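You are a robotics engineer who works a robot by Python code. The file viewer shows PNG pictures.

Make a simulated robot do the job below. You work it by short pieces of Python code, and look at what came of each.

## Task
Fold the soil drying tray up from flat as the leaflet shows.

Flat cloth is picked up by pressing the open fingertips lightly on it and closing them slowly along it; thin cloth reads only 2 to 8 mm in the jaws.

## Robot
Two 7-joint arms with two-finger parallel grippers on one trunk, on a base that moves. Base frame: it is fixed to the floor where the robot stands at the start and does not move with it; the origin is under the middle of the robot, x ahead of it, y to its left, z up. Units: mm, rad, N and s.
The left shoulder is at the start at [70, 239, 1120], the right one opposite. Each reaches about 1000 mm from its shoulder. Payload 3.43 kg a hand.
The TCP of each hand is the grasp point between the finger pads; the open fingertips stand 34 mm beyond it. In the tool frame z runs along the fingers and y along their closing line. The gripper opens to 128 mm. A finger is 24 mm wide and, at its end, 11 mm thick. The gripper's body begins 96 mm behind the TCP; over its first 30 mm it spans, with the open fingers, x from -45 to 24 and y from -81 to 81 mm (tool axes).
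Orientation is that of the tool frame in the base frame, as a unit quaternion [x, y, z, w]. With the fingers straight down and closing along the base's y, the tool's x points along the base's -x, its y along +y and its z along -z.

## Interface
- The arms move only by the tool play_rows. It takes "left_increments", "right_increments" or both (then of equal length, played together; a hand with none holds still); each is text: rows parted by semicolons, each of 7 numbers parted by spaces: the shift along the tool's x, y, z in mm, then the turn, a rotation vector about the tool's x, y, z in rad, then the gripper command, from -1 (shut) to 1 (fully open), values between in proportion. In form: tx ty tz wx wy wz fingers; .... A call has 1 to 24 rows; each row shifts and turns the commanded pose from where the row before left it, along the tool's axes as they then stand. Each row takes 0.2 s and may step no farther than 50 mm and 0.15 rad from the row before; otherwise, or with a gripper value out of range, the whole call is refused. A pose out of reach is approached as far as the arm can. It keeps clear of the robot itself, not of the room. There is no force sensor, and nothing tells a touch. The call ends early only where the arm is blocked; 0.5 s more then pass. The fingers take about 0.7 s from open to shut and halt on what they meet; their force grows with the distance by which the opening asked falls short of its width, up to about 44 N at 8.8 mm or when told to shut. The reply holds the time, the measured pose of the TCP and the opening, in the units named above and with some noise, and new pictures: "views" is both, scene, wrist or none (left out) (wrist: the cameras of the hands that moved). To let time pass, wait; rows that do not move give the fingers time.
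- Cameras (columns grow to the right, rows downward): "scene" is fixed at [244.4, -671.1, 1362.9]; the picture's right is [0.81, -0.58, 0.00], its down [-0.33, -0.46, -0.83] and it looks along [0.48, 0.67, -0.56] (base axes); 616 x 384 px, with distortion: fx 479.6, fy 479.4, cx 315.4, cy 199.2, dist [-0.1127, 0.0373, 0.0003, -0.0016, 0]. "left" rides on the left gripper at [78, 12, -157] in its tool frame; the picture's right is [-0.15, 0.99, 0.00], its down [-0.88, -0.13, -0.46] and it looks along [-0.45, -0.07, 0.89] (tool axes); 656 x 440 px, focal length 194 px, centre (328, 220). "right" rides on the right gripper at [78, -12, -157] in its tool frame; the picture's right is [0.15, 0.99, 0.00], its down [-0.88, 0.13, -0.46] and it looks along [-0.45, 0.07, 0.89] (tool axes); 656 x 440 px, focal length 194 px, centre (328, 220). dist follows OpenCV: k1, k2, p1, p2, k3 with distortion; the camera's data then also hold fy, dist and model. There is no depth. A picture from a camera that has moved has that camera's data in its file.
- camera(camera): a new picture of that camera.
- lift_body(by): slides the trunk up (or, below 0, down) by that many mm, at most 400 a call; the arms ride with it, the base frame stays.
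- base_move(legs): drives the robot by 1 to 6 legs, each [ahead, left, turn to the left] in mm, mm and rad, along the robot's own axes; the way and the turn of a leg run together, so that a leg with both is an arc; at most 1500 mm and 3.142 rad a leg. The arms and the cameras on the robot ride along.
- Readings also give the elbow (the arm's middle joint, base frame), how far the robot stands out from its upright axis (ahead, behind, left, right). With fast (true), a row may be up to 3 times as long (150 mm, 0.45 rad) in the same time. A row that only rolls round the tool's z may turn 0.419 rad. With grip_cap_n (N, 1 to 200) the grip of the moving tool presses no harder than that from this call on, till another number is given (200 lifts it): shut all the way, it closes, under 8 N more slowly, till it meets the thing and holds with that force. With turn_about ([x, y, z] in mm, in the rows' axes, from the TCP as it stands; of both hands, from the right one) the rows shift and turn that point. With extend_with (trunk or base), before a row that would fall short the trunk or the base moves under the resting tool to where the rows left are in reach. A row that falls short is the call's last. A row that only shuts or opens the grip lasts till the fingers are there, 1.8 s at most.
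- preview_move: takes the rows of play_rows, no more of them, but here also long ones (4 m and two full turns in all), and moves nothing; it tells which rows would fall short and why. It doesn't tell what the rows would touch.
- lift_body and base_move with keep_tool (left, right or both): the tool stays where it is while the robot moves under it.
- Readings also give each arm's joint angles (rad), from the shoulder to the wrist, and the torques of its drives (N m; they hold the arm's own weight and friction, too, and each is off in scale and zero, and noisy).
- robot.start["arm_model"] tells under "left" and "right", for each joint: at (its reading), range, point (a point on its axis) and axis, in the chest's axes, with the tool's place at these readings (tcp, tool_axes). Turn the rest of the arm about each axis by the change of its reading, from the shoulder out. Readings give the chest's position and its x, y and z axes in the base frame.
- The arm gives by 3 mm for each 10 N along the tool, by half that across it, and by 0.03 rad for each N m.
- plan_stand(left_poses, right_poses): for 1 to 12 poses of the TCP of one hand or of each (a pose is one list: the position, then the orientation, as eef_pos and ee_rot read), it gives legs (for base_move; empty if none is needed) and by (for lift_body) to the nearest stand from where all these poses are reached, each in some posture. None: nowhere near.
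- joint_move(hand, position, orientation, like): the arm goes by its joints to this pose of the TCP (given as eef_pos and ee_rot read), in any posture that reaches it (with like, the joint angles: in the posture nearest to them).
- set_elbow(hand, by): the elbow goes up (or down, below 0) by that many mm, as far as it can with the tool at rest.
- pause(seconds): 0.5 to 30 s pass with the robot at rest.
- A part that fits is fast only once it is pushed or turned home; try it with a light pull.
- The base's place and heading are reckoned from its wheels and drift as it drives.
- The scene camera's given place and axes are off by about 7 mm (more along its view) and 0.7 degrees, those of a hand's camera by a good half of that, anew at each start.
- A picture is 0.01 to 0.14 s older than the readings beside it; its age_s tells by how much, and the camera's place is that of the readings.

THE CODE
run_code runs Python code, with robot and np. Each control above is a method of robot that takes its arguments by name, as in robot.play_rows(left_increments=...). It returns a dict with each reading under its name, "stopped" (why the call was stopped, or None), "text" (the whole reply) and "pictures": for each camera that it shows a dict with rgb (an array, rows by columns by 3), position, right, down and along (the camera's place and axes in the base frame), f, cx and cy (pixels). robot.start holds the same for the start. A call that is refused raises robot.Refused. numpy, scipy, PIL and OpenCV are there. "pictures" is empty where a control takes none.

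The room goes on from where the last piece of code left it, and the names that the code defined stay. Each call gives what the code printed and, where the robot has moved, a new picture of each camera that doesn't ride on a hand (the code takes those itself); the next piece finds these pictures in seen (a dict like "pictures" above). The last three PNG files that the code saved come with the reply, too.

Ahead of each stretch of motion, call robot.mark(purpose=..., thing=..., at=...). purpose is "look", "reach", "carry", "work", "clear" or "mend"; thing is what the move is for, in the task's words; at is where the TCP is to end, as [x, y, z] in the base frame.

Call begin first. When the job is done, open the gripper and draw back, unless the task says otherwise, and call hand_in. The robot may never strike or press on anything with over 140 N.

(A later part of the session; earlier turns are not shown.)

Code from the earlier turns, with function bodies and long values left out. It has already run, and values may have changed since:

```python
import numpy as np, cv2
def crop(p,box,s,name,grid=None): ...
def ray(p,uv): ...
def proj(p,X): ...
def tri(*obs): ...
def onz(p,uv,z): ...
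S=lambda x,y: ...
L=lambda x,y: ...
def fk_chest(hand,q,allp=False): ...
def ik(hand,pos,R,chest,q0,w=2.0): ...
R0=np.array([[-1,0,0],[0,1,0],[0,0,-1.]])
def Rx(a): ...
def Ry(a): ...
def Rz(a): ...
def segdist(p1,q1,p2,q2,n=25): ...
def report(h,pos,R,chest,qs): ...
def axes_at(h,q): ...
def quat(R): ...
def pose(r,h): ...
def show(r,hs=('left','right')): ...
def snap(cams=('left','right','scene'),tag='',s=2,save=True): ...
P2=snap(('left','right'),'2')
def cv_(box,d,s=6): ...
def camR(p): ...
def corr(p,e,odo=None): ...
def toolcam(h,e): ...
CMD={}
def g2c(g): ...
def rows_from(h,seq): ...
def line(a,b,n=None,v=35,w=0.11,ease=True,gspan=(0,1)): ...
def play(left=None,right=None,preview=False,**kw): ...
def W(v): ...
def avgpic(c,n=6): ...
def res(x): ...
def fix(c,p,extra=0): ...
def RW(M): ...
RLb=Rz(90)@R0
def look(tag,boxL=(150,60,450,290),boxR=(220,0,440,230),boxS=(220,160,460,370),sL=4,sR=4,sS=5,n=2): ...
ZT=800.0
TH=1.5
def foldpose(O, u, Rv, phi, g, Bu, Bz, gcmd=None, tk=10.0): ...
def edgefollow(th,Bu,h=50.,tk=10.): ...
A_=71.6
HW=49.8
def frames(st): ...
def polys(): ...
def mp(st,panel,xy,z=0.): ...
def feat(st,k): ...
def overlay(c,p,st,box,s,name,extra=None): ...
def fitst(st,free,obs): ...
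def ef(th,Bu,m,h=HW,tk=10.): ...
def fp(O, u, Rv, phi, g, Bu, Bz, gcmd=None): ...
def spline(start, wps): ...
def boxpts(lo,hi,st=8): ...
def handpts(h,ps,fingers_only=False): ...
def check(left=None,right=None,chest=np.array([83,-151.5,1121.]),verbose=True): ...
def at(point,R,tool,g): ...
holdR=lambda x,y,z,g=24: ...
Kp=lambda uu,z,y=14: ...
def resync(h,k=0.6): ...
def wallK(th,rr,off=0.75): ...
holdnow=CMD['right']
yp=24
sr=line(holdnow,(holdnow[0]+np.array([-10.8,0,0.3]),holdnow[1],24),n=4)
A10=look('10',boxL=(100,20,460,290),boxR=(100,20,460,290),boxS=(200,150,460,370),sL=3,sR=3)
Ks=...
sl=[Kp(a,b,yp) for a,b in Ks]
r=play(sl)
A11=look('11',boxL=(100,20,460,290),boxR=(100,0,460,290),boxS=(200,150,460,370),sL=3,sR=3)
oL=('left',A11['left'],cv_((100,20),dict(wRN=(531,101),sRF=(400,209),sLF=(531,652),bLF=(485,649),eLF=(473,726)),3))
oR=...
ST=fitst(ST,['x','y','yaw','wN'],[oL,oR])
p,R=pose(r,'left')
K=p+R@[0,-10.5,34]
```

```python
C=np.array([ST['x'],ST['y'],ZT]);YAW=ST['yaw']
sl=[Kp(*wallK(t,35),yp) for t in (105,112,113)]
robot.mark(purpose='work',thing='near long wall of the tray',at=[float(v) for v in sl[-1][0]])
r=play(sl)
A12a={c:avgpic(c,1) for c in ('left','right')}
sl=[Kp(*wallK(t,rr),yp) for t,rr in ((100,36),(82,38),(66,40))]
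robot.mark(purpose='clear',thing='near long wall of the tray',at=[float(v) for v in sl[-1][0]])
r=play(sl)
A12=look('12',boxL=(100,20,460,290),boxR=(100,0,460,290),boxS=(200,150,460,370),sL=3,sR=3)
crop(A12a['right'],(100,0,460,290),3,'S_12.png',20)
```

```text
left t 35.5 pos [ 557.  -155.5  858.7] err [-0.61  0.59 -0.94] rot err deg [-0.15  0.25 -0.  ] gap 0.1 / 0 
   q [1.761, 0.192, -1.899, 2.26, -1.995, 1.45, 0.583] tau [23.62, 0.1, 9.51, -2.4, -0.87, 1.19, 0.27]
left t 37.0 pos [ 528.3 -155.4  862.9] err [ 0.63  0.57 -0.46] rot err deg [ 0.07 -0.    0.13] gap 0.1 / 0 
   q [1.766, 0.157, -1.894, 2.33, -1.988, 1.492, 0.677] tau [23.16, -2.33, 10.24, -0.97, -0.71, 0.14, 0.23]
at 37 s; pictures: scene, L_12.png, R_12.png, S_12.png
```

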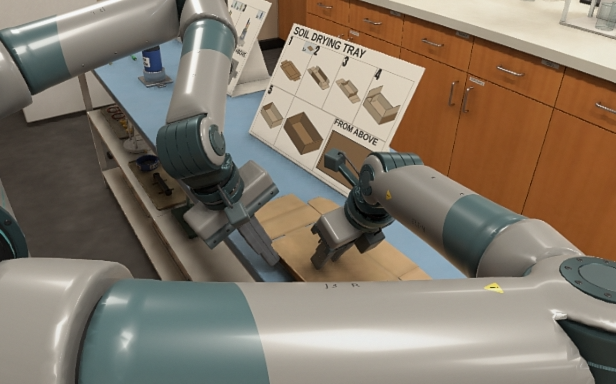

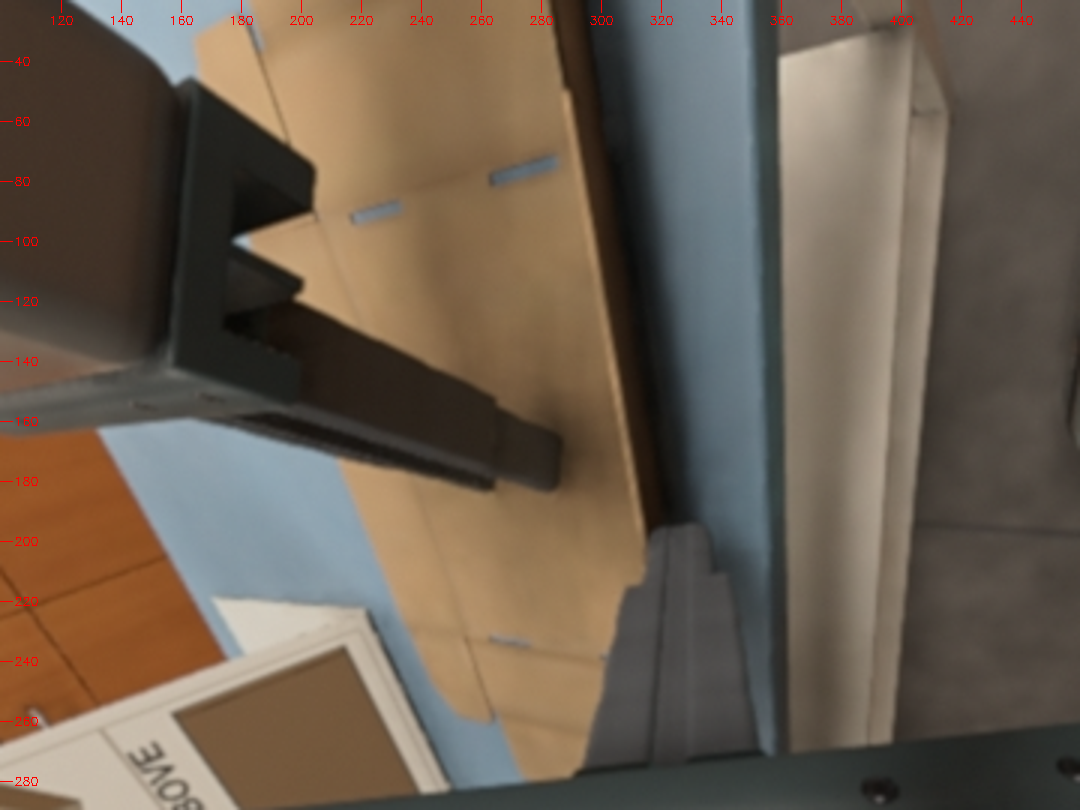

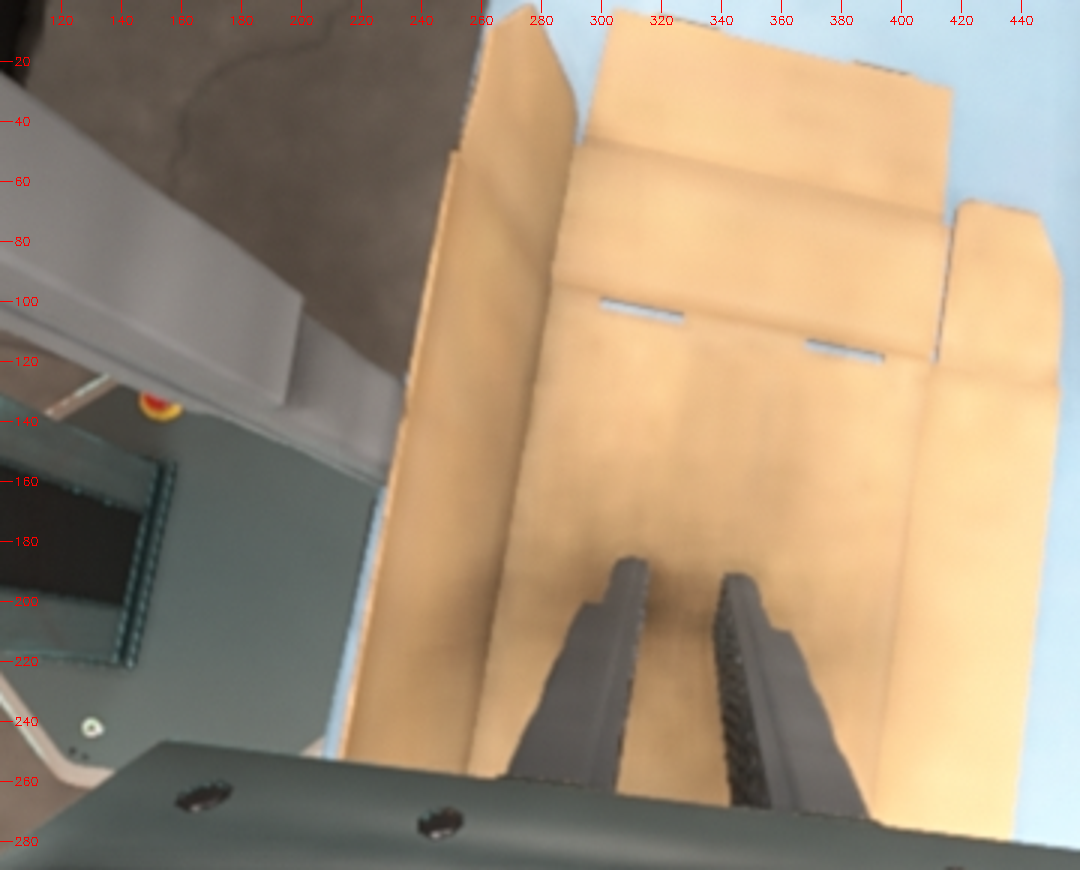

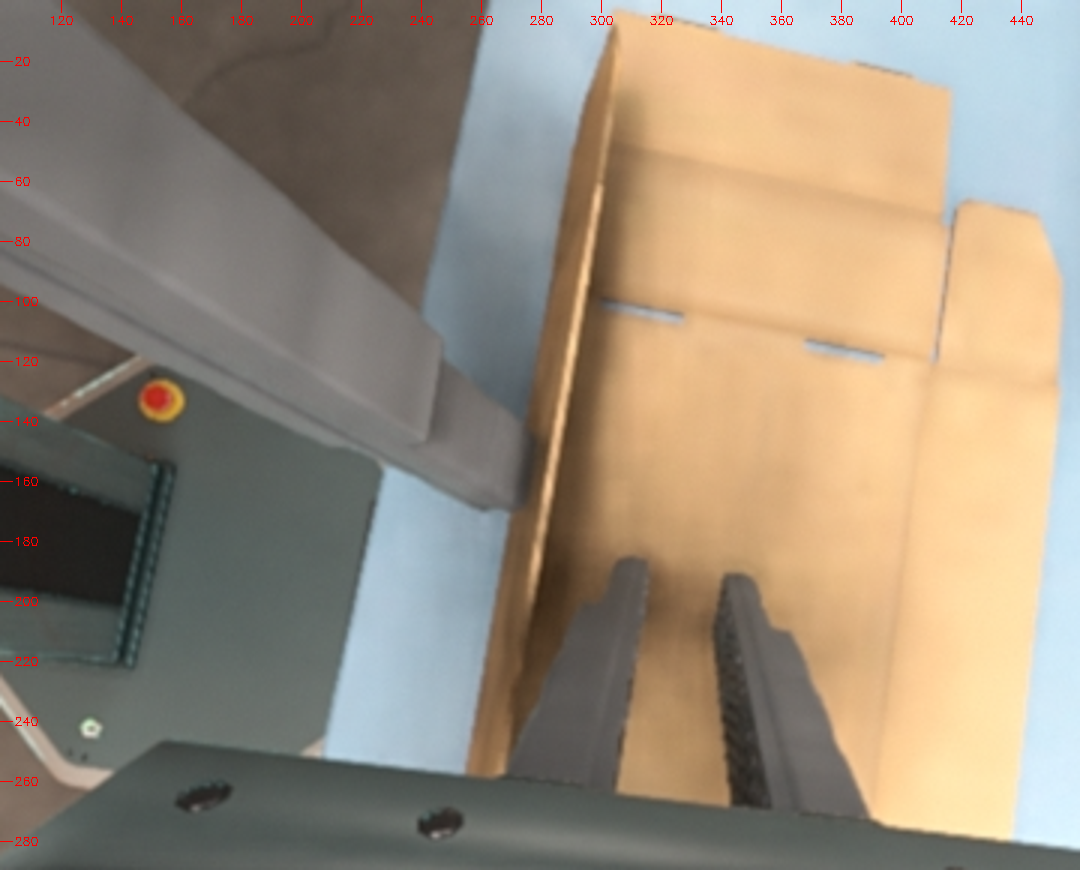

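```python
oR=('right',A12a['right'],cv_((100,0),dict(bLF=(936,360),sLF=(845,350),wLN=(599,186),eLN=(617,30),eLF=(1041,213),wLF=(1060,384),iLF=(952,89),iLN=(612,8)),3))
fitst(ST,['x','y','yaw','wN'],[oR])
oL=('left',A12['left'],cv_((100,20),dict(wRN=(568,89),sRF=(376,212),sRN=(524,170),sLF=(510,641),bLF=(467,638),bRF=(317,219)),3))
oR=('right',A12['right'],cv_((100,0),dict(bLF=(936,360),sLN=(642,311),sLF=(845,350),wLN=(455,152),eLN=(530,3),eLF=(1041,213),wLF=(1060,384),iLF=(952,89),iLN=(612,8)),3))
fitst(ST,['x','y','yaw','wN'],[oL]);fitst(ST,['x','y','yaw','wN'],[oR])
ST=fitst(ST,['x','y','yaw','wN'],[oL,oR])
p,R=pose(r,'left');K=p+R@[0,-11,34];k=Rz(-ST['yaw'])@(K-mp(ST,'wN',(0,0)));print(k,np.degrees(np.arctan2(k[2],-k[0])))
crop(A12['left'],(280,160,370,240),10,'c.png',10)
```

```text
{'x': 639.3, 'y': -180.4, 'yaw': -0.4, 'wN': 116.9, 'eRN': 0.8, 'eLN': -0.4} rms px 0.87 max 2.0
{'x': 638.7, 'y': -178.6, 'yaw': -0.5, 'wN': 70.0, 'eRN': 0.8, 'eLN': -0.4} rms px 0.25 max 0.4
{'x': 639.6, 'y': -180.7, 'yaw': -0.2, 'wN': 71.1, 'eRN': 0.8, 'eLN': -0.4} rms px 0.67 max 1.3
{'x': 639.1, 'y': -179.6, 'yaw': -0.5, 'wN': 69.9, 'eRN': 0.8, 'eLN': -0.4} rms px 0.94 max 2.5
[-15.08  23.98  35.99] 67.26210426286484
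at 37 s; pictures: c.png
```

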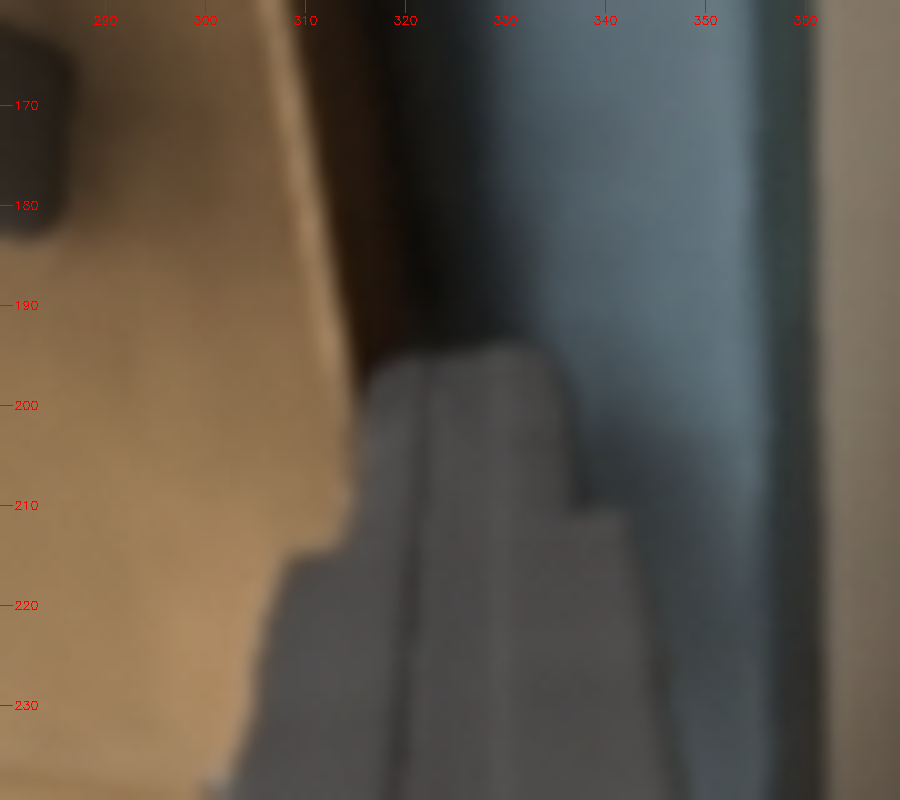

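```python
C=np.array([639.3,-180.0,ZT]);YAW=-0.3
RP2=lambda lx,ly=0:RW(Rx(-ly)@Ry(lx)@RLb)
def Kq(uu,z,y,lx=-25):return at(W([-A_+uu,y,z]),RP2(lx),(0,-10.5,34),0)
sl=[Kq(*wallK(t,rr),y,lx) for t,rr,y,lx in ((80,38,27,-25),(96,37,30,-25),(111,37,30,-26),(124,37,30,-27),(135,37,30,-28),(142,37,30,-29),(143,37,30,-29))]
h0=CMD['right'];sr=[(h0[0]+[1.5,0,0],h0[1],12),(h0[0]+[3,0,0],h0[1],0)]
check(sl,sr)
robot.mark(purpose='work',thing='near long wall of the tray',at=[float(v) for v in sl[-1][0]])
r=play(sl,sr)
A13a={c:avgpic(c,1) for c in ('left','right')}
sl=[Kq(*wallK(t,rr),30,lx) for t,rr,lx in ((130,38,-28),(110,39,-26),(90,40,-25),(74,42,-25))]
robot.mark(purpose='clear',thing='near long wall of the tray',at=[float(v) for v in sl[-1][0]])
r=play(sl)
A13=look('13',boxL=(100,20,460,290),boxR=(100,0,460,290),boxS=(200,150,460,370),sL=3,sR=3)
crop(A13a['right'],(100,0,460,290),3,'S_13.png',20)
```

```text
1 gap hands 31 | L [ 537. -152.  864.] zmin 29.0 step 10 0.024 | R [ 630. -198.  833.] zmin -2.2 step 2 0.0
2 gap hands 24 | L [ 547. -150.  864.] zmin 28.5 step 11 0.0 | R [ 631. -198.  833.] zmin -2.2 step 2 0.0
3 gap hands 19 | L [ 556. -150.  862.] zmin 26.1 step 9 0.017 | R [ 631. -198.  833.] zmin -2.2 step 0 0.0
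4 gap hands 17 | L [ 563. -150.  857.] zmin 22.1 step 8 0.017 | R [ 631. -198.  833.] zmin -2.2 step 0 0.0
5 gap hands 17 | L [ 568. -150.  853.] zmin 17.3 step 7 0.017 | R [ 631. -198.  833.] zmin -2.2 step 0 0.0
6 gap hands 18 | L [ 571. -150.  849.] zmin 13.7 step 5 0.017 | R [ 631. -198.  833.] zmin -2.2 step 0 0.0
7 gap hands 18 | L [ 571. -150.  848.] zmin 13.2 step 1 0.0 | R [ 631. -198.  833.] zmin -2.2 step 0 0.0
left t 38.8 pos [ 571.4 -150.1  849.6] err [ 0.11 -0.46  1.34] rot err deg [ 0.2  -0.25 -0.15] gap 0.1 / 0 
   q [1.74, 0.194, -1.948, 2.267, -2.114, 1.47, 0.588] tau [21.67, -2.56, 8.71, 0.06, -0.09, 0.04, 0.26]
right t 38.8 pos [ 631.8 -198.4  836.7] err [ 0.8  -0.8   3.46] rot err deg [ 0.18  0.08 -0.1 ] gap 0.0 / 0 
   q [1.571, 0.653, -1.789, 1.941, -1.464, 0.869, -0.375] tau [18.1, 0.49, 5.51, -0.48, -0.37, 0.27, 0.05]
left t 40.1 pos [ 532.1 -149.6  866. ] err [ 0.42 -0.16 -1.29] rot err deg [ 0.25 -0.15 -0.06] gap 0.1 / 0 
   q [1.768, 0.182, -1.899, 2.339, -2.004, 1.484, 0.637] tau [22.24, -2.65, 9.92, -0.63, -0.39, 0.18, 0.16]
at 40 s; pictures: scene, L_13.png, R_13.png, S_13.png
```

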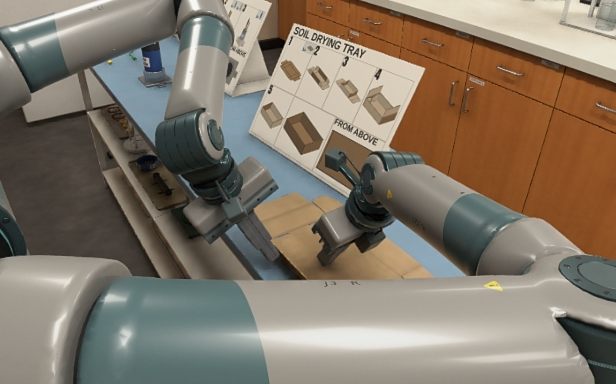

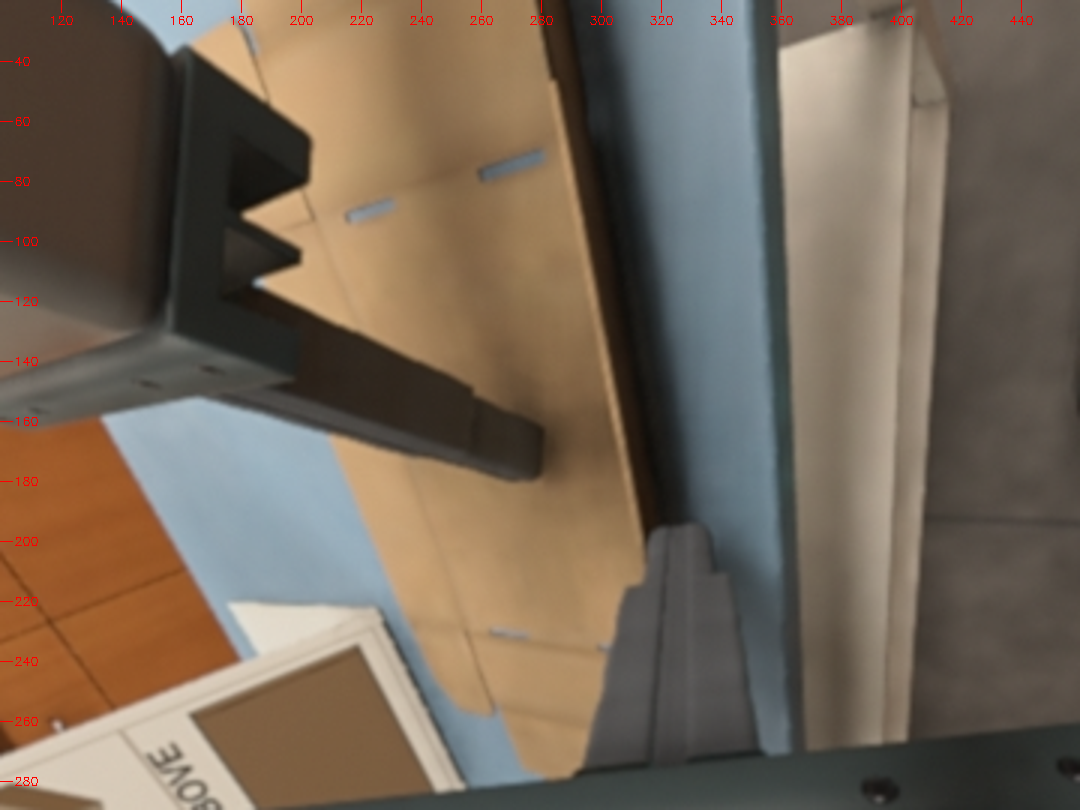

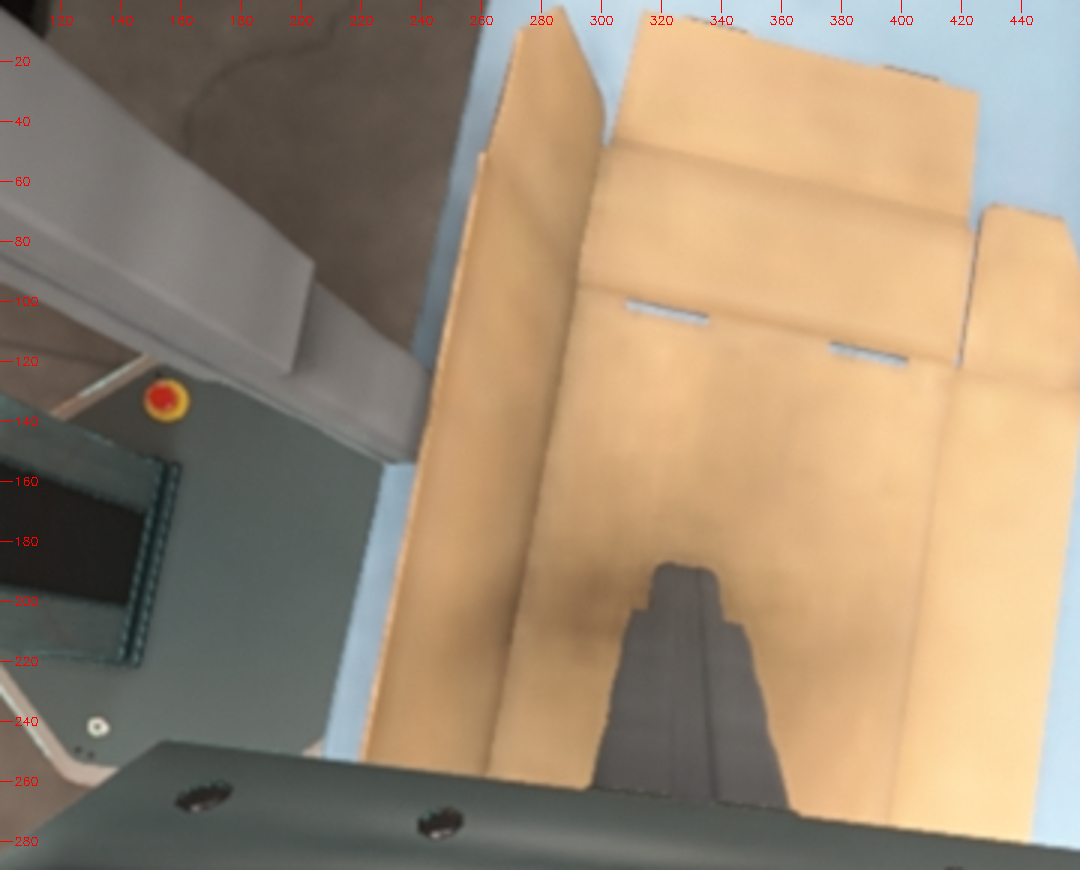

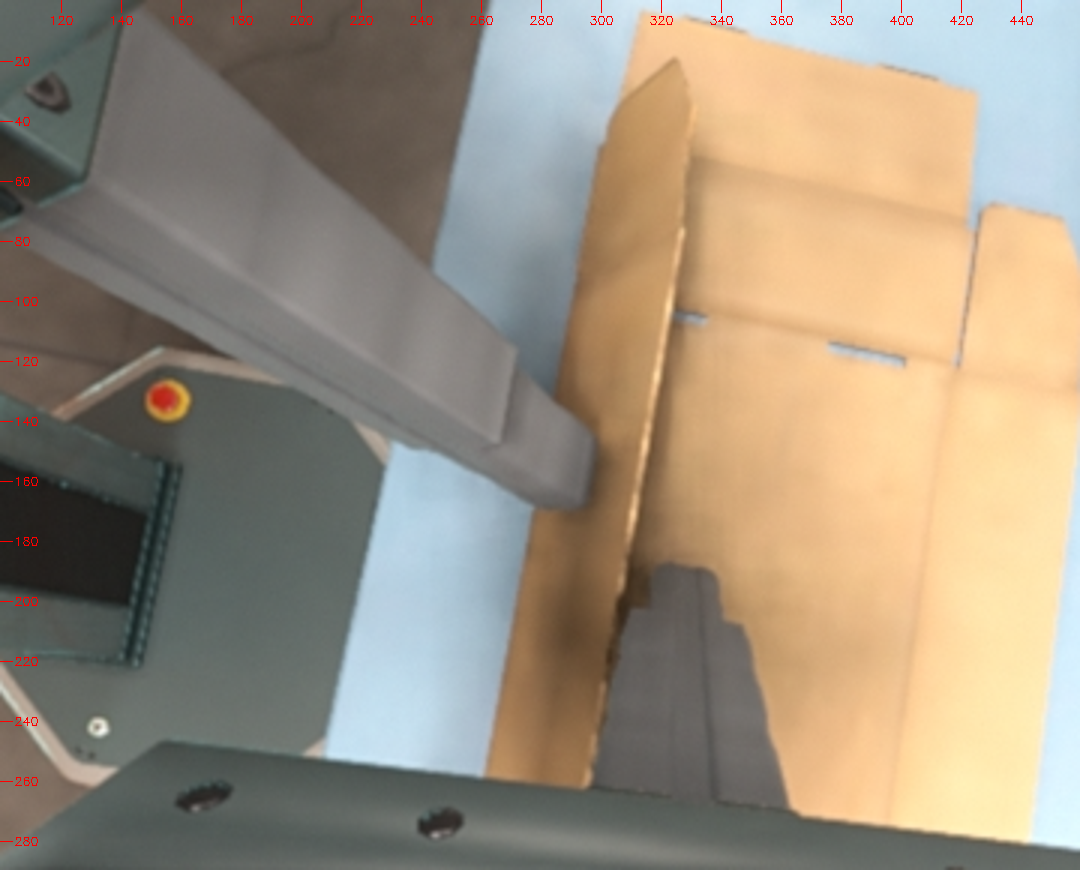

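```python
oR=('right',A13a['right'],cv_((100,0),dict(bLF=(960,364),sLF=(868,355),wLN=(682,230),eLN=(676,59),eLF=(1063,217),iLF=(978,92),iLN=(641,10)),3))
fitst(ST,['x','y','yaw','wN'],[oR])
oL=('left',A13['left'],cv_((100,20),dict(wRN=(554,80),sRF=(371,211),sRN=(511,165),sLF=(510,633),bLF=(467,631),bRF=(313,218)),3))
oR=('right',A13['right'],cv_((100,0),dict(bLF=(960,364),sLN=(668,312),sLF=(868,355),wLN=(483,154),eLN=(560,6),eLF=(1063,217),iLF=(978,92),iLN=(641,10)),3))
fitst(ST,['x','y','yaw','wN'],[oL]);fitst(ST,['x','y','yaw','wN'],[oR])
ST=fitst(ST,['x','y','yaw','wN'],[oL,oR])
p,R=pose(r,'left');K=p+R@[0,-11,34];k=Rz(-ST['yaw'])@(K-mp(ST,'wN',(0,0)));print(k,np.degrees(np.arctan2(k[2],-k[0])))
crop(A13['left'],(280,160,370,240),10,'c.png',10)
```

```text
{'x': 647.2, 'y': -180.1, 'yaw': -1.2, 'wN': 137.3, 'eRN': 0.8, 'eLN': -0.4} rms px 0.48 max 0.8
{'x': 649.2, 'y': -178.3, 'yaw': -1.1, 'wN': 67.7, 'eRN': 0.8, 'eLN': -0.4} rms px 0.28 max 0.4
{'x': 647.9, 'y': -180.7, 'yaw': -1.1, 'wN': 68.5, 'eRN': 0.8, 'eLN': -0.4} rms px 0.55 max 1.4
{'x': 648.6, 'y': -179.4, 'yaw': -0.9, 'wN': 67.7, 'eRN': 0.8, 'eLN': -0.4} rms px 0.98 max 2.7
[-21.01  28.19  39.15] 61.78168671922178
at 40 s; pictures: c.png
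```

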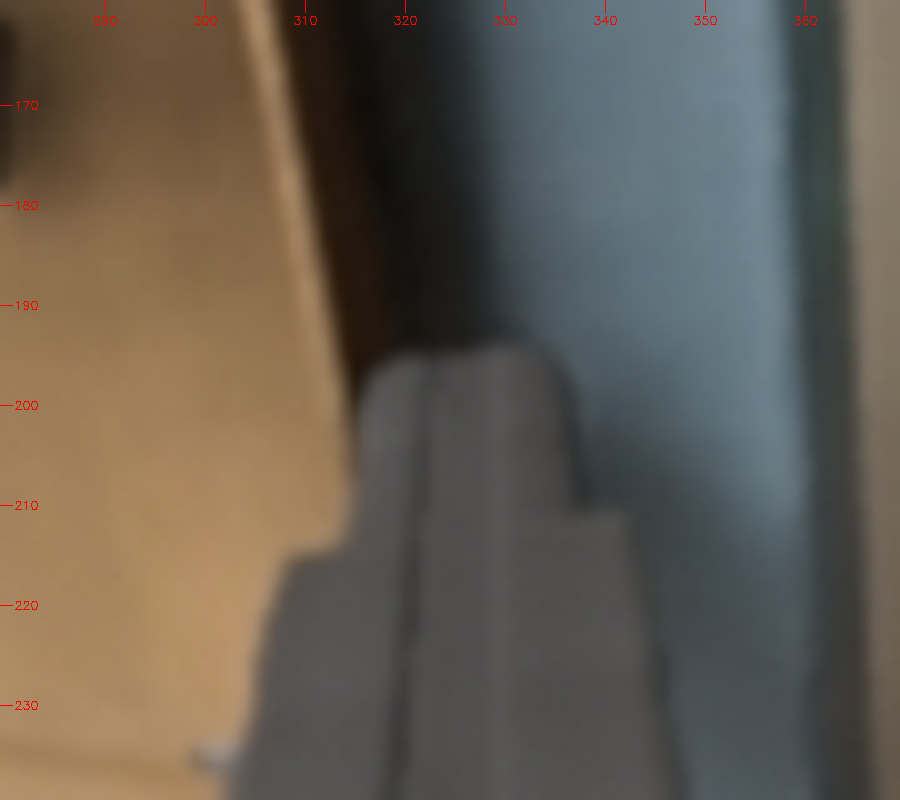

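```python
C=np.array([648.4,-179.5,ZT]);YAW=-1.1
RRb=Rz(-90)@R0
def holdL(x,y,z,g=40,lean=35):return at(W([x,y,z]),RW(Rx(-lean)@RLb),(-12,0,34),g)
def farpad(x,z,lam,y=-28,g=50):return at(W([x,y,z]),RW(Ry(lam)@RRb),(0,g/2,34),g)
sl=spline(CMD['left'],[(3,at(W([-88,34,68]),RW(Rx(-8)@Ry(-19)@RLb),(-12,0,34),6)),(7,at(W([-25,38,66]),RW(Rx(-27)@Ry(-5)@RLb),(-12,0,34),28)),(11,holdL(8,32,10)),(13,holdL(8,32,TH-5.5))])
sr=spline(CMD['right'],[(2,at(W([-5,-16,20]),RW(Rx(28)@RRb),(-12,0,34),8)),(7,at(W([100,-36,34]),RW(Rx(10)@Ry(2)@RRb),(0,25,34),50)),(11,farpad(128,8,2.5))])
check(sl,sr);play(sl,sr,preview=True)
print('leaflet',tri((fix('scene',P2['scene']),(425.3,67.8)),(fix('left',P2['left']),(656,316)))[0])
```

```text
1 gap hands 35 | L [ 536. -150.  879.] zmin 42.3 step 12 0.042 | R [ 636. -199.  845.] zmin 9.2 step 12 0.025
2 gap hands 31 | L [ 542. -151.  894.] zmin 56.6 step 16 0.062 | R [ 643. -201.  856.] zmin 20.0 step 13 0.027
3 gap hands 29 | L [ 550. -151.  902.] zmin 63.5 step 11 0.072 | R [ 655. -204.  860.] zmin 24.0 step 13 0.041
4 gap hands 30 | L [ 564. -149.  902.] zmin 62.6 step 14 0.095 | R [ 673. -210.  863.] zmin 27.1 step 19 0.064
5 gap hands 29 | L [ 584. -144.  902.] zmin 62.5 step 21 0.119 | R [ 692. -216.  866.] zmin 29.5 step 21 0.075
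6 gap hands 32 | L [ 605. -139.  902.] zmin 63.1 step 22 0.115 | R [ 710. -221.  868.] zmin 31.0 step 19 0.074
7 gap hands 32 | L [ 621. -136.  902.] zmin 64.1 step 16 0.083 | R [ 724. -223.  868.] zmin 31.5 step 13 0.062
8 gap hands 27 | L [ 634. -137.  894.] zmin 57.7 step 14 0.059 | R [ 733. -221.  865.] zmin 28.2 step 10 0.054
9 gap hands 23 | L [ 645. -137.  878.] zmin 41.9 step 20 0.053 | R [ 742. -217.  857.] zmin 20.5 step 13 0.053
10 gap hands 21 | L [ 654. -138.  859.] zmin 23.7 step 21 0.038 | R [ 749. -212.  848.] zmin 12.3 step 12 0.043
11 gap hands 21 | L [ 657. -138.  845.] zmin 10.0 step 14 0.015 | R [ 752. -210.  843.] zmin 7.5 step 7 0.025
12 gap hands 26 | L [ 657. -138.  836.] zmin 1.3 step 9 0.0 | R [ 752. -210.  843.] zmin 7.5 step 0 0.0
13 gap hands 29 | L [ 657. -138.  831.] zmin -4.0 step 5 0.0 | R [ 752. -210.  843.] zmin 7.5 step 0 0.0
every row is in reach
leaflet [  60.38 -819.   1500.69]
at 40 s; pictures: scene
```

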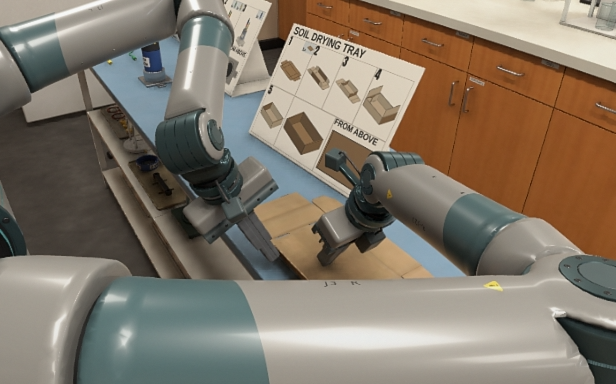

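```python
from matplotlib.path import Path as MPath
```

```text
Traceback (most recent call last):
  File "code38", line 2, in <module>
    from matplotlib.path import Path as MPath
ModuleNotFoundError: No module named 'matplotlib'
at 40 s; pictures: none, as the robot has not moved
```

```python
def panelpts(st,step=2.5):
    F=frames(st);out={}
    for k,pl in polys().items():
        poly=np.array(pl[0],np.float32);lo=poly.min(0);hi=poly.max(0)
        G=np.array(np.meshgrid(np.linspace(lo[0],hi[0],int((hi[0]-lo[0])/step)+2),np.linspace(lo[1],hi[1],int((hi[1]-lo[1])/step)+2))).reshape(2,-1).T
        G=np.array([g for g in G if cv2.pointPolygonTest(poly,(float(g[0]),float(g[1])),True)>-0.2])
        out[k]=(F[k]@np.c_[G,np.zeros(len(G)),np.ones(len(G))].T).T[:,:3]
    return out
def sdf_hand(h,ps,X):
    p,R,g=ps;Y=(X-p)@R;sy=1 if h=='left' else -1
    def bx(Y,lo,hi):
        lo=np.array(lo,float);hi=np.array(hi,float);d=np.abs(Y-(lo+hi)/2)-(hi-lo)/2
        return np.linalg.norm(np.maximum(d,0),axis=1)+np.minimum(d.max(1),0)
    Ya=Y.copy();Ya[:,1]=np.abs(Ya[:,1])
    return np.min([bx(Ya,(-12,g/2,-2),(12,g/2+11,34)),bx(Ya,(-12,g/2,-96),(12,g/2+17,-2)),bx(Y,(-47,-82,-165),(28,82,-96)),bx(Y,(58,12*sy-24,-205),(112,12*sy+24,-146))],0)
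def clear(h,seq,st,skip=('base',),sub=3):
    PP={k:v for k,v in panelpts(st).items() if k not in skip};prev=CMD[h];out=[]
    for i,ps in enumerate(seq):
        best=(1e9,'')
        for m in line(prev,ps,n=sub,ease=False):
            for k,X in PP.items(): best=min(best,(float(sdf_hand(h,m,X).min()),k))
        out.append(f'{i+1}:{best[0]:.0f}{best[1]}');prev=ps
    print(h,' '.join(out))
ST.update(x=C[0],y=C[1],yaw=YAW,eRN=0,eLN=0)
sl=spline(CMD['left'],[(2,at(W([-104,30,60]),RW(Rx(-4)@Ry(-22)@RLb),(0,0,34),0)),(4,at(W([-88,34,70]),RW(Rx(-12)@Ry(-16)@RLb),(-12,0,34),8)),(7,at(W([-28,40,66]),RW(Rx(-27)@Ry(-5)@RLb),(-12,0,34),28)),(11,holdL(8,34,10)),(13,holdL(8,34,TH-5.5))])
check(sl,sr,verbose=False);clear('left',sl,ST);clear('right',sr,ST)
robot.mark(purpose='reach',thing='far long wall of the tray',at=[float(v) for v in sr[-1][0]])
r=play(sl,sr)
A14=look('14',boxL=(100,20,460,290),boxR=(100,0,460,290),boxS=(200,150,460,370),sL=3,sR=3)
```

```text
left 1:3wN 2:9wN 3:18wN 4:21wN 5:18wN 6:20wN 7:33wN 8:44wN 9:50wN 10:44wF 11:34wF 12:33wF 13:33wF
right 1:44wN 2:49wN 3:51wF 4:35wF 5:29wF 6:29wF 7:30wF 8:27wF 9:20wF 10:12wF 11:9wF
left t 43.8 pos [ 657.9 -134.1  835.7] err [0.66 1.89 4.97] rot err deg [-0.41  0.05  0.15] gap 40.2 / 40.0 
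   q [1.452, 0.604, -1.658, 1.827, -1.447, 0.876, -0.463] tau [19.39, -2.17, 6.08, -1.17, -0.81, 0.74, 0.25]
right t 43.8 pos [ 753.2 -211.4  842.7] err [ 0.85 -1.9  -0.36] rot err deg [-0.19  0.1  -0.11] gap 50.4 / 50.0 
   q [1.681, 0.279, -1.883, 1.361, -1.37, 1.342, -0.513] tau [25.75, 0.39, 7.54, -1.54, -0.05, -0.16, 0.11]
at 44 s; pictures: scene, L_14.png, R_14.png, S_14.png
```

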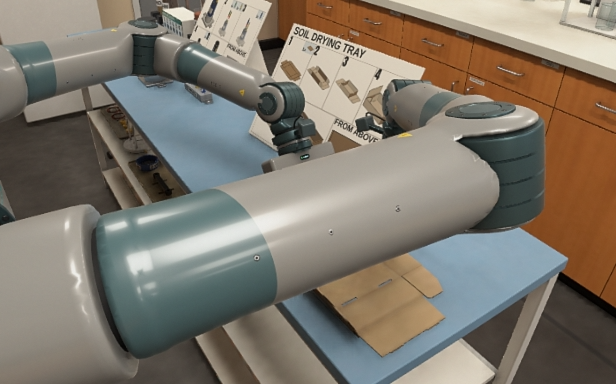

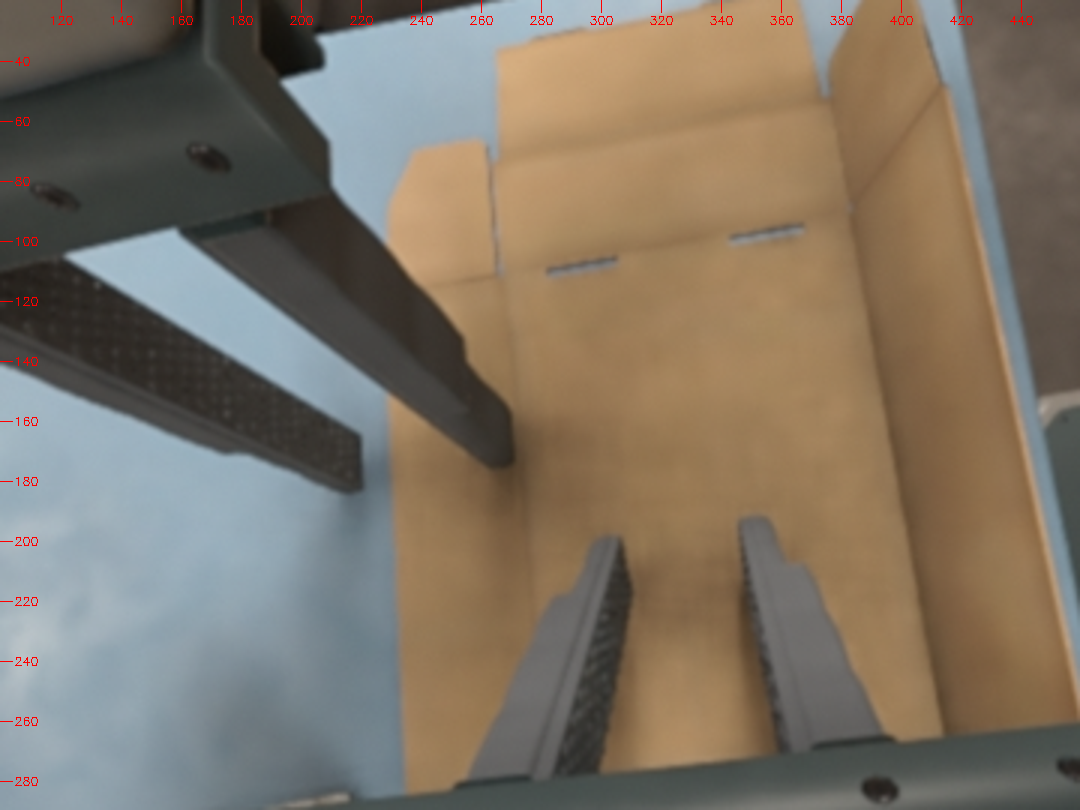

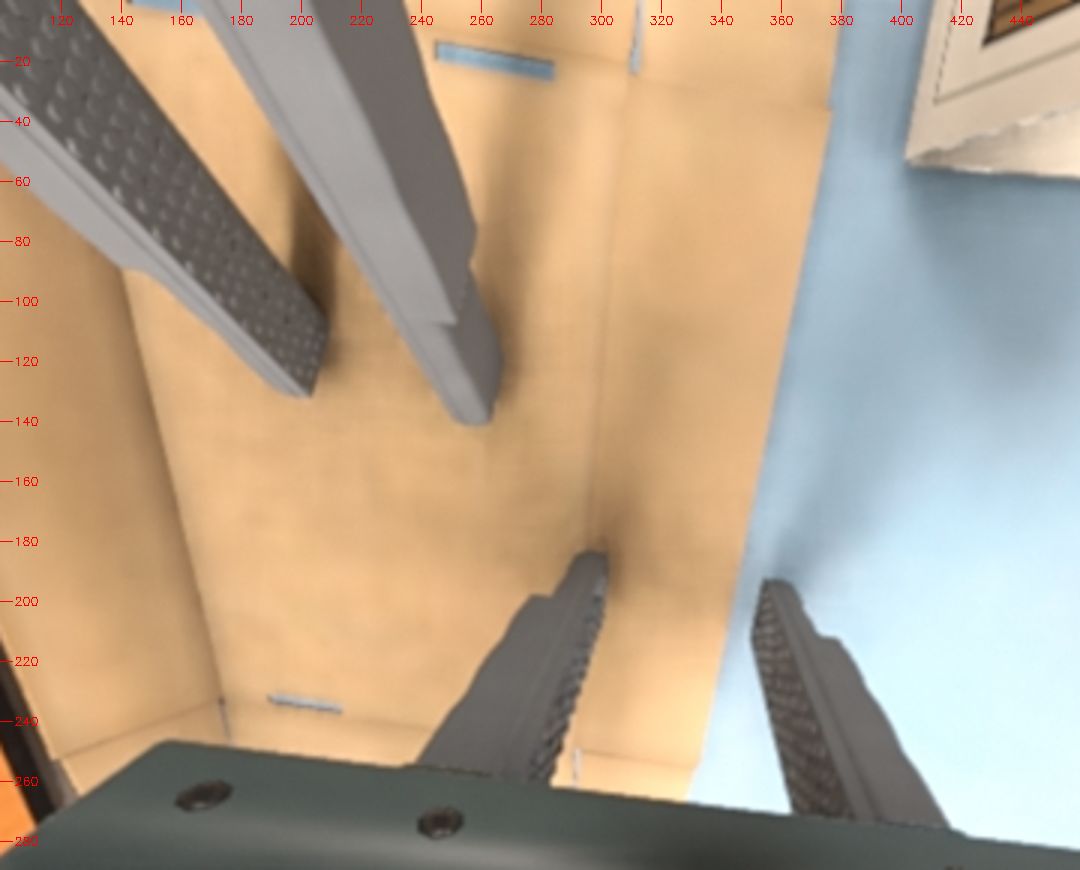

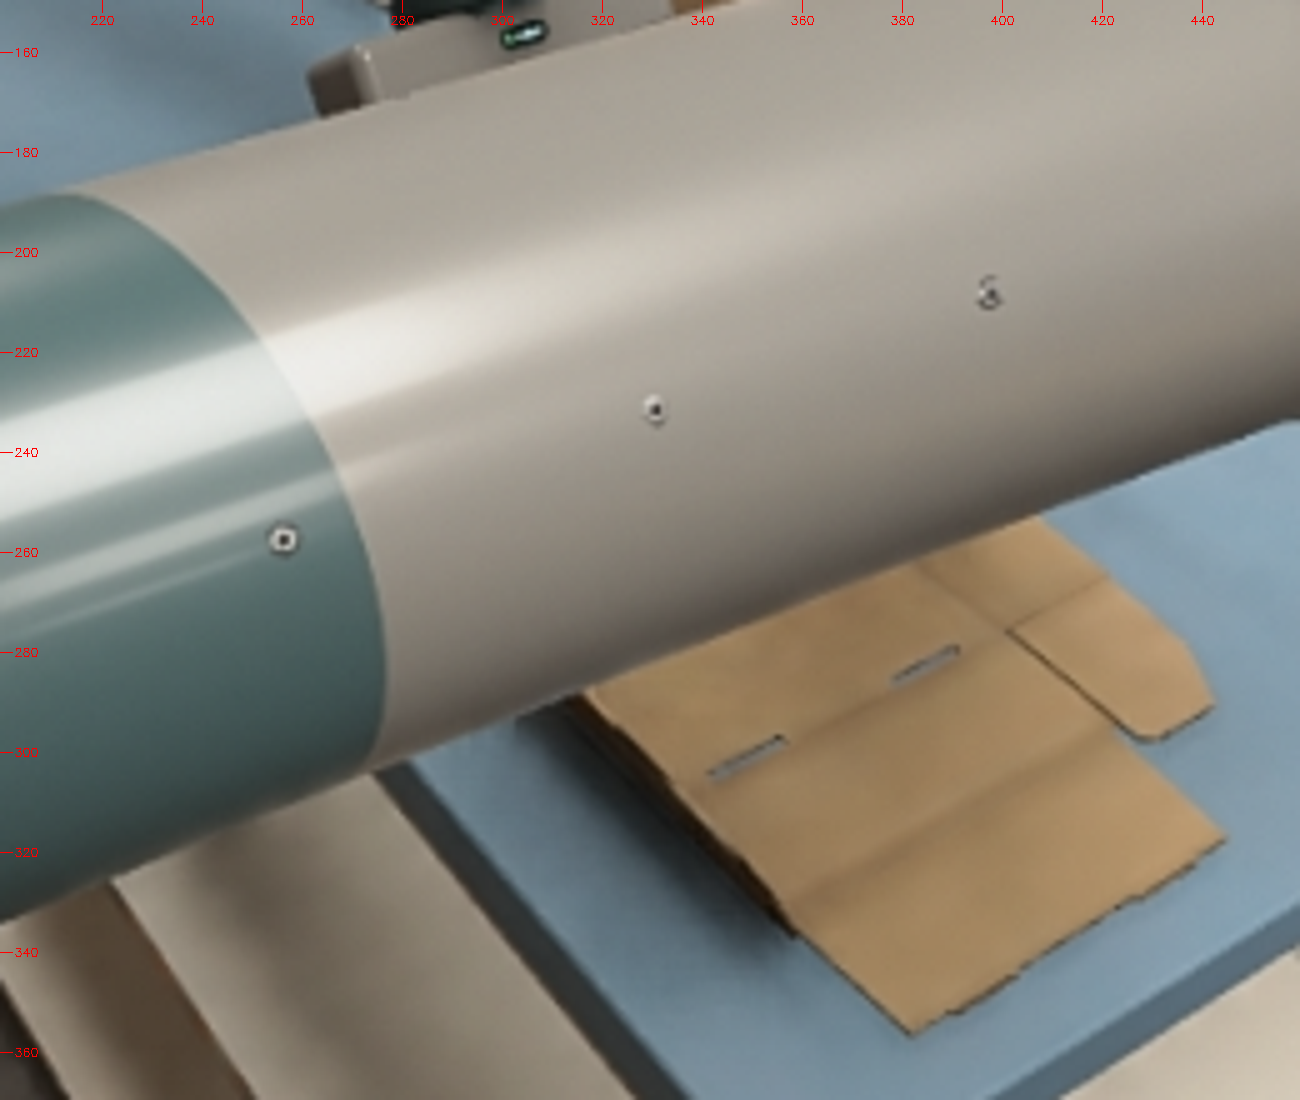

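```python
oL=('left',A14['left'],cv_((100,20),dict(wRN=(946,86),sRF=(583,266),sRN=(767,234),bRF=(499,275),bRN=(851,211),iRF=(496,50),eRF=(413,149)),3))
oR=('right',A14['right'],cv_((100,0),dict(bLF=(635,73),sLF=(495,61),wLF=(833,108),sRN=(305,703),bRN=(222,700),bRF=(578,750),wRF=(701,768)),3))
oS=('scene',A14['scene'],cv_((200,150),dict(iRN=(914,1036),iRF=(1227,838),eRF=(1215,706),sRN=(747,758),sRF=(926,665),bRF=(1006,629)),5))
fitst(ST,['x','y','yaw','wN'],[oL]);sR=fitst(ST,['x','y','yaw'],[oR]);fitst(ST,['x','y','yaw'],[oS])
ST=fitst(ST,['x','y','yaw','wN'],[oL,oR])
q=fix('right',A14['right'])
for xy in [(742,590),(734,635),(790,335)]:print('edge',onz(q,(100+xy[0]/3-.5,xy[1]/3-.5),ZT+TH))
p,R=pose(r,'right');print('pad',p+R@[0,25.2,34],'model edge',mp(ST,'wF',(HW,-30)))
p,R=pose(r,'left');print('hold',p+R@[-12,0,34])
```

```text
{'x': 649.9, 'y': -178.6, 'yaw': -1.4, 'wN': 67.1, 'eRN': 0.0, 'eLN': 0.0} rms px 0.44 max 1.1
{'x': 650.6, 'y': -179.1, 'yaw': -1.3, 'wN': 67.7, 'eRN': 0.0, 'eLN': 0.0} rms px 0.42 max 0.8
{'x': 648.3, 'y': -180.7, 'yaw': -0.8, 'wN': 67.7, 'eRN': 0.0, 'eLN': 0.0} rms px 0.16 max 0.3
{'x': 650.4, 'y': -178.9, 'yaw': -1.4, 'wN': 66.4, 'eRN': 0.0, 'eLN': 0.0} rms px 0.5 max 1.1
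edge [ 773.51 -206.18  801.5 ]
edge [ 773.62 -223.52  801.5 ]
edge [ 773.8  -128.23  801.5 ]
pad [ 776.83 -212.02  807.6 ] model edge [ 770.98 -211.85  800.75]
hold [ 657.71 -144.02  801.04]
at 44 s; pictures: none, as the robot has not moved
```

```python
resync('right',0.7)
C=np.array([651.2,-178.9,ZT]);YAW=-1.35
yq=-30.
sr=[farpad(126.5,2.5,2.3,yq),farpad(126,-1.0,2.3,yq),farpad(122.5,-1.2,2.3,yq),farpad(119.5,-1.2,2.3,yq)]
robot.mark(purpose='reach',thing='far long wall of the tray',at=[float(v) for v in sr[-1][0]])
r=play(None,sr);show(r)
A15=look('15',boxL=(180,130,300,230),boxR=(280,150,400,250),boxS=(200,150,460,370),sL=9,sR=9)
p,R=pose(r,'right');print('pad',p+R@[0,25.2,34])
```

```text
right t 44.9 pos [ 747.9 -209.9  835.8] err [1.55 1.25 2.02] rot err deg [ 0.22 -0.28  0.21] gap 50.4 / 50 
   q [1.674, 0.291, -1.888, 1.398, -1.389, 1.318, -0.489] tau [24.3, 0.34, 6.98, -0.42, 0.34, 0.47, 0.11]
t 44.9 stopped None
left [ 657.9 -134.1  835.7] zaxis [-0.01 -0.58 -0.81] gap 40.2 q [1.452, 0.604, -1.658, 1.827, -1.447, 0.876, -0.464] tau [19.4, -2.3, 5.94, -1.5, -0.84, 0.73, 0.18] elbow [518.7, 305.7, 1075.6]
right [ 747.9 -209.9  835.8] zaxis [-0.04  0.01 -1.  ] gap 50.4 q [1.674, 0.291, -1.888, 1.398, -1.389, 1.318, -0.489] tau [24.3, 0.34, 6.98, -0.42, 0.34, 0.47, 0.11] elbow [568.3, -483.8, 1158.4]
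base [83.0, -146.6, -0.002] chest [83.4, -149.2, 1122.6]
pad [ 771.88 -210.24  800.93]
at 45 s; pictures: scene, L_15.png, R_15.png, S_15.png
```

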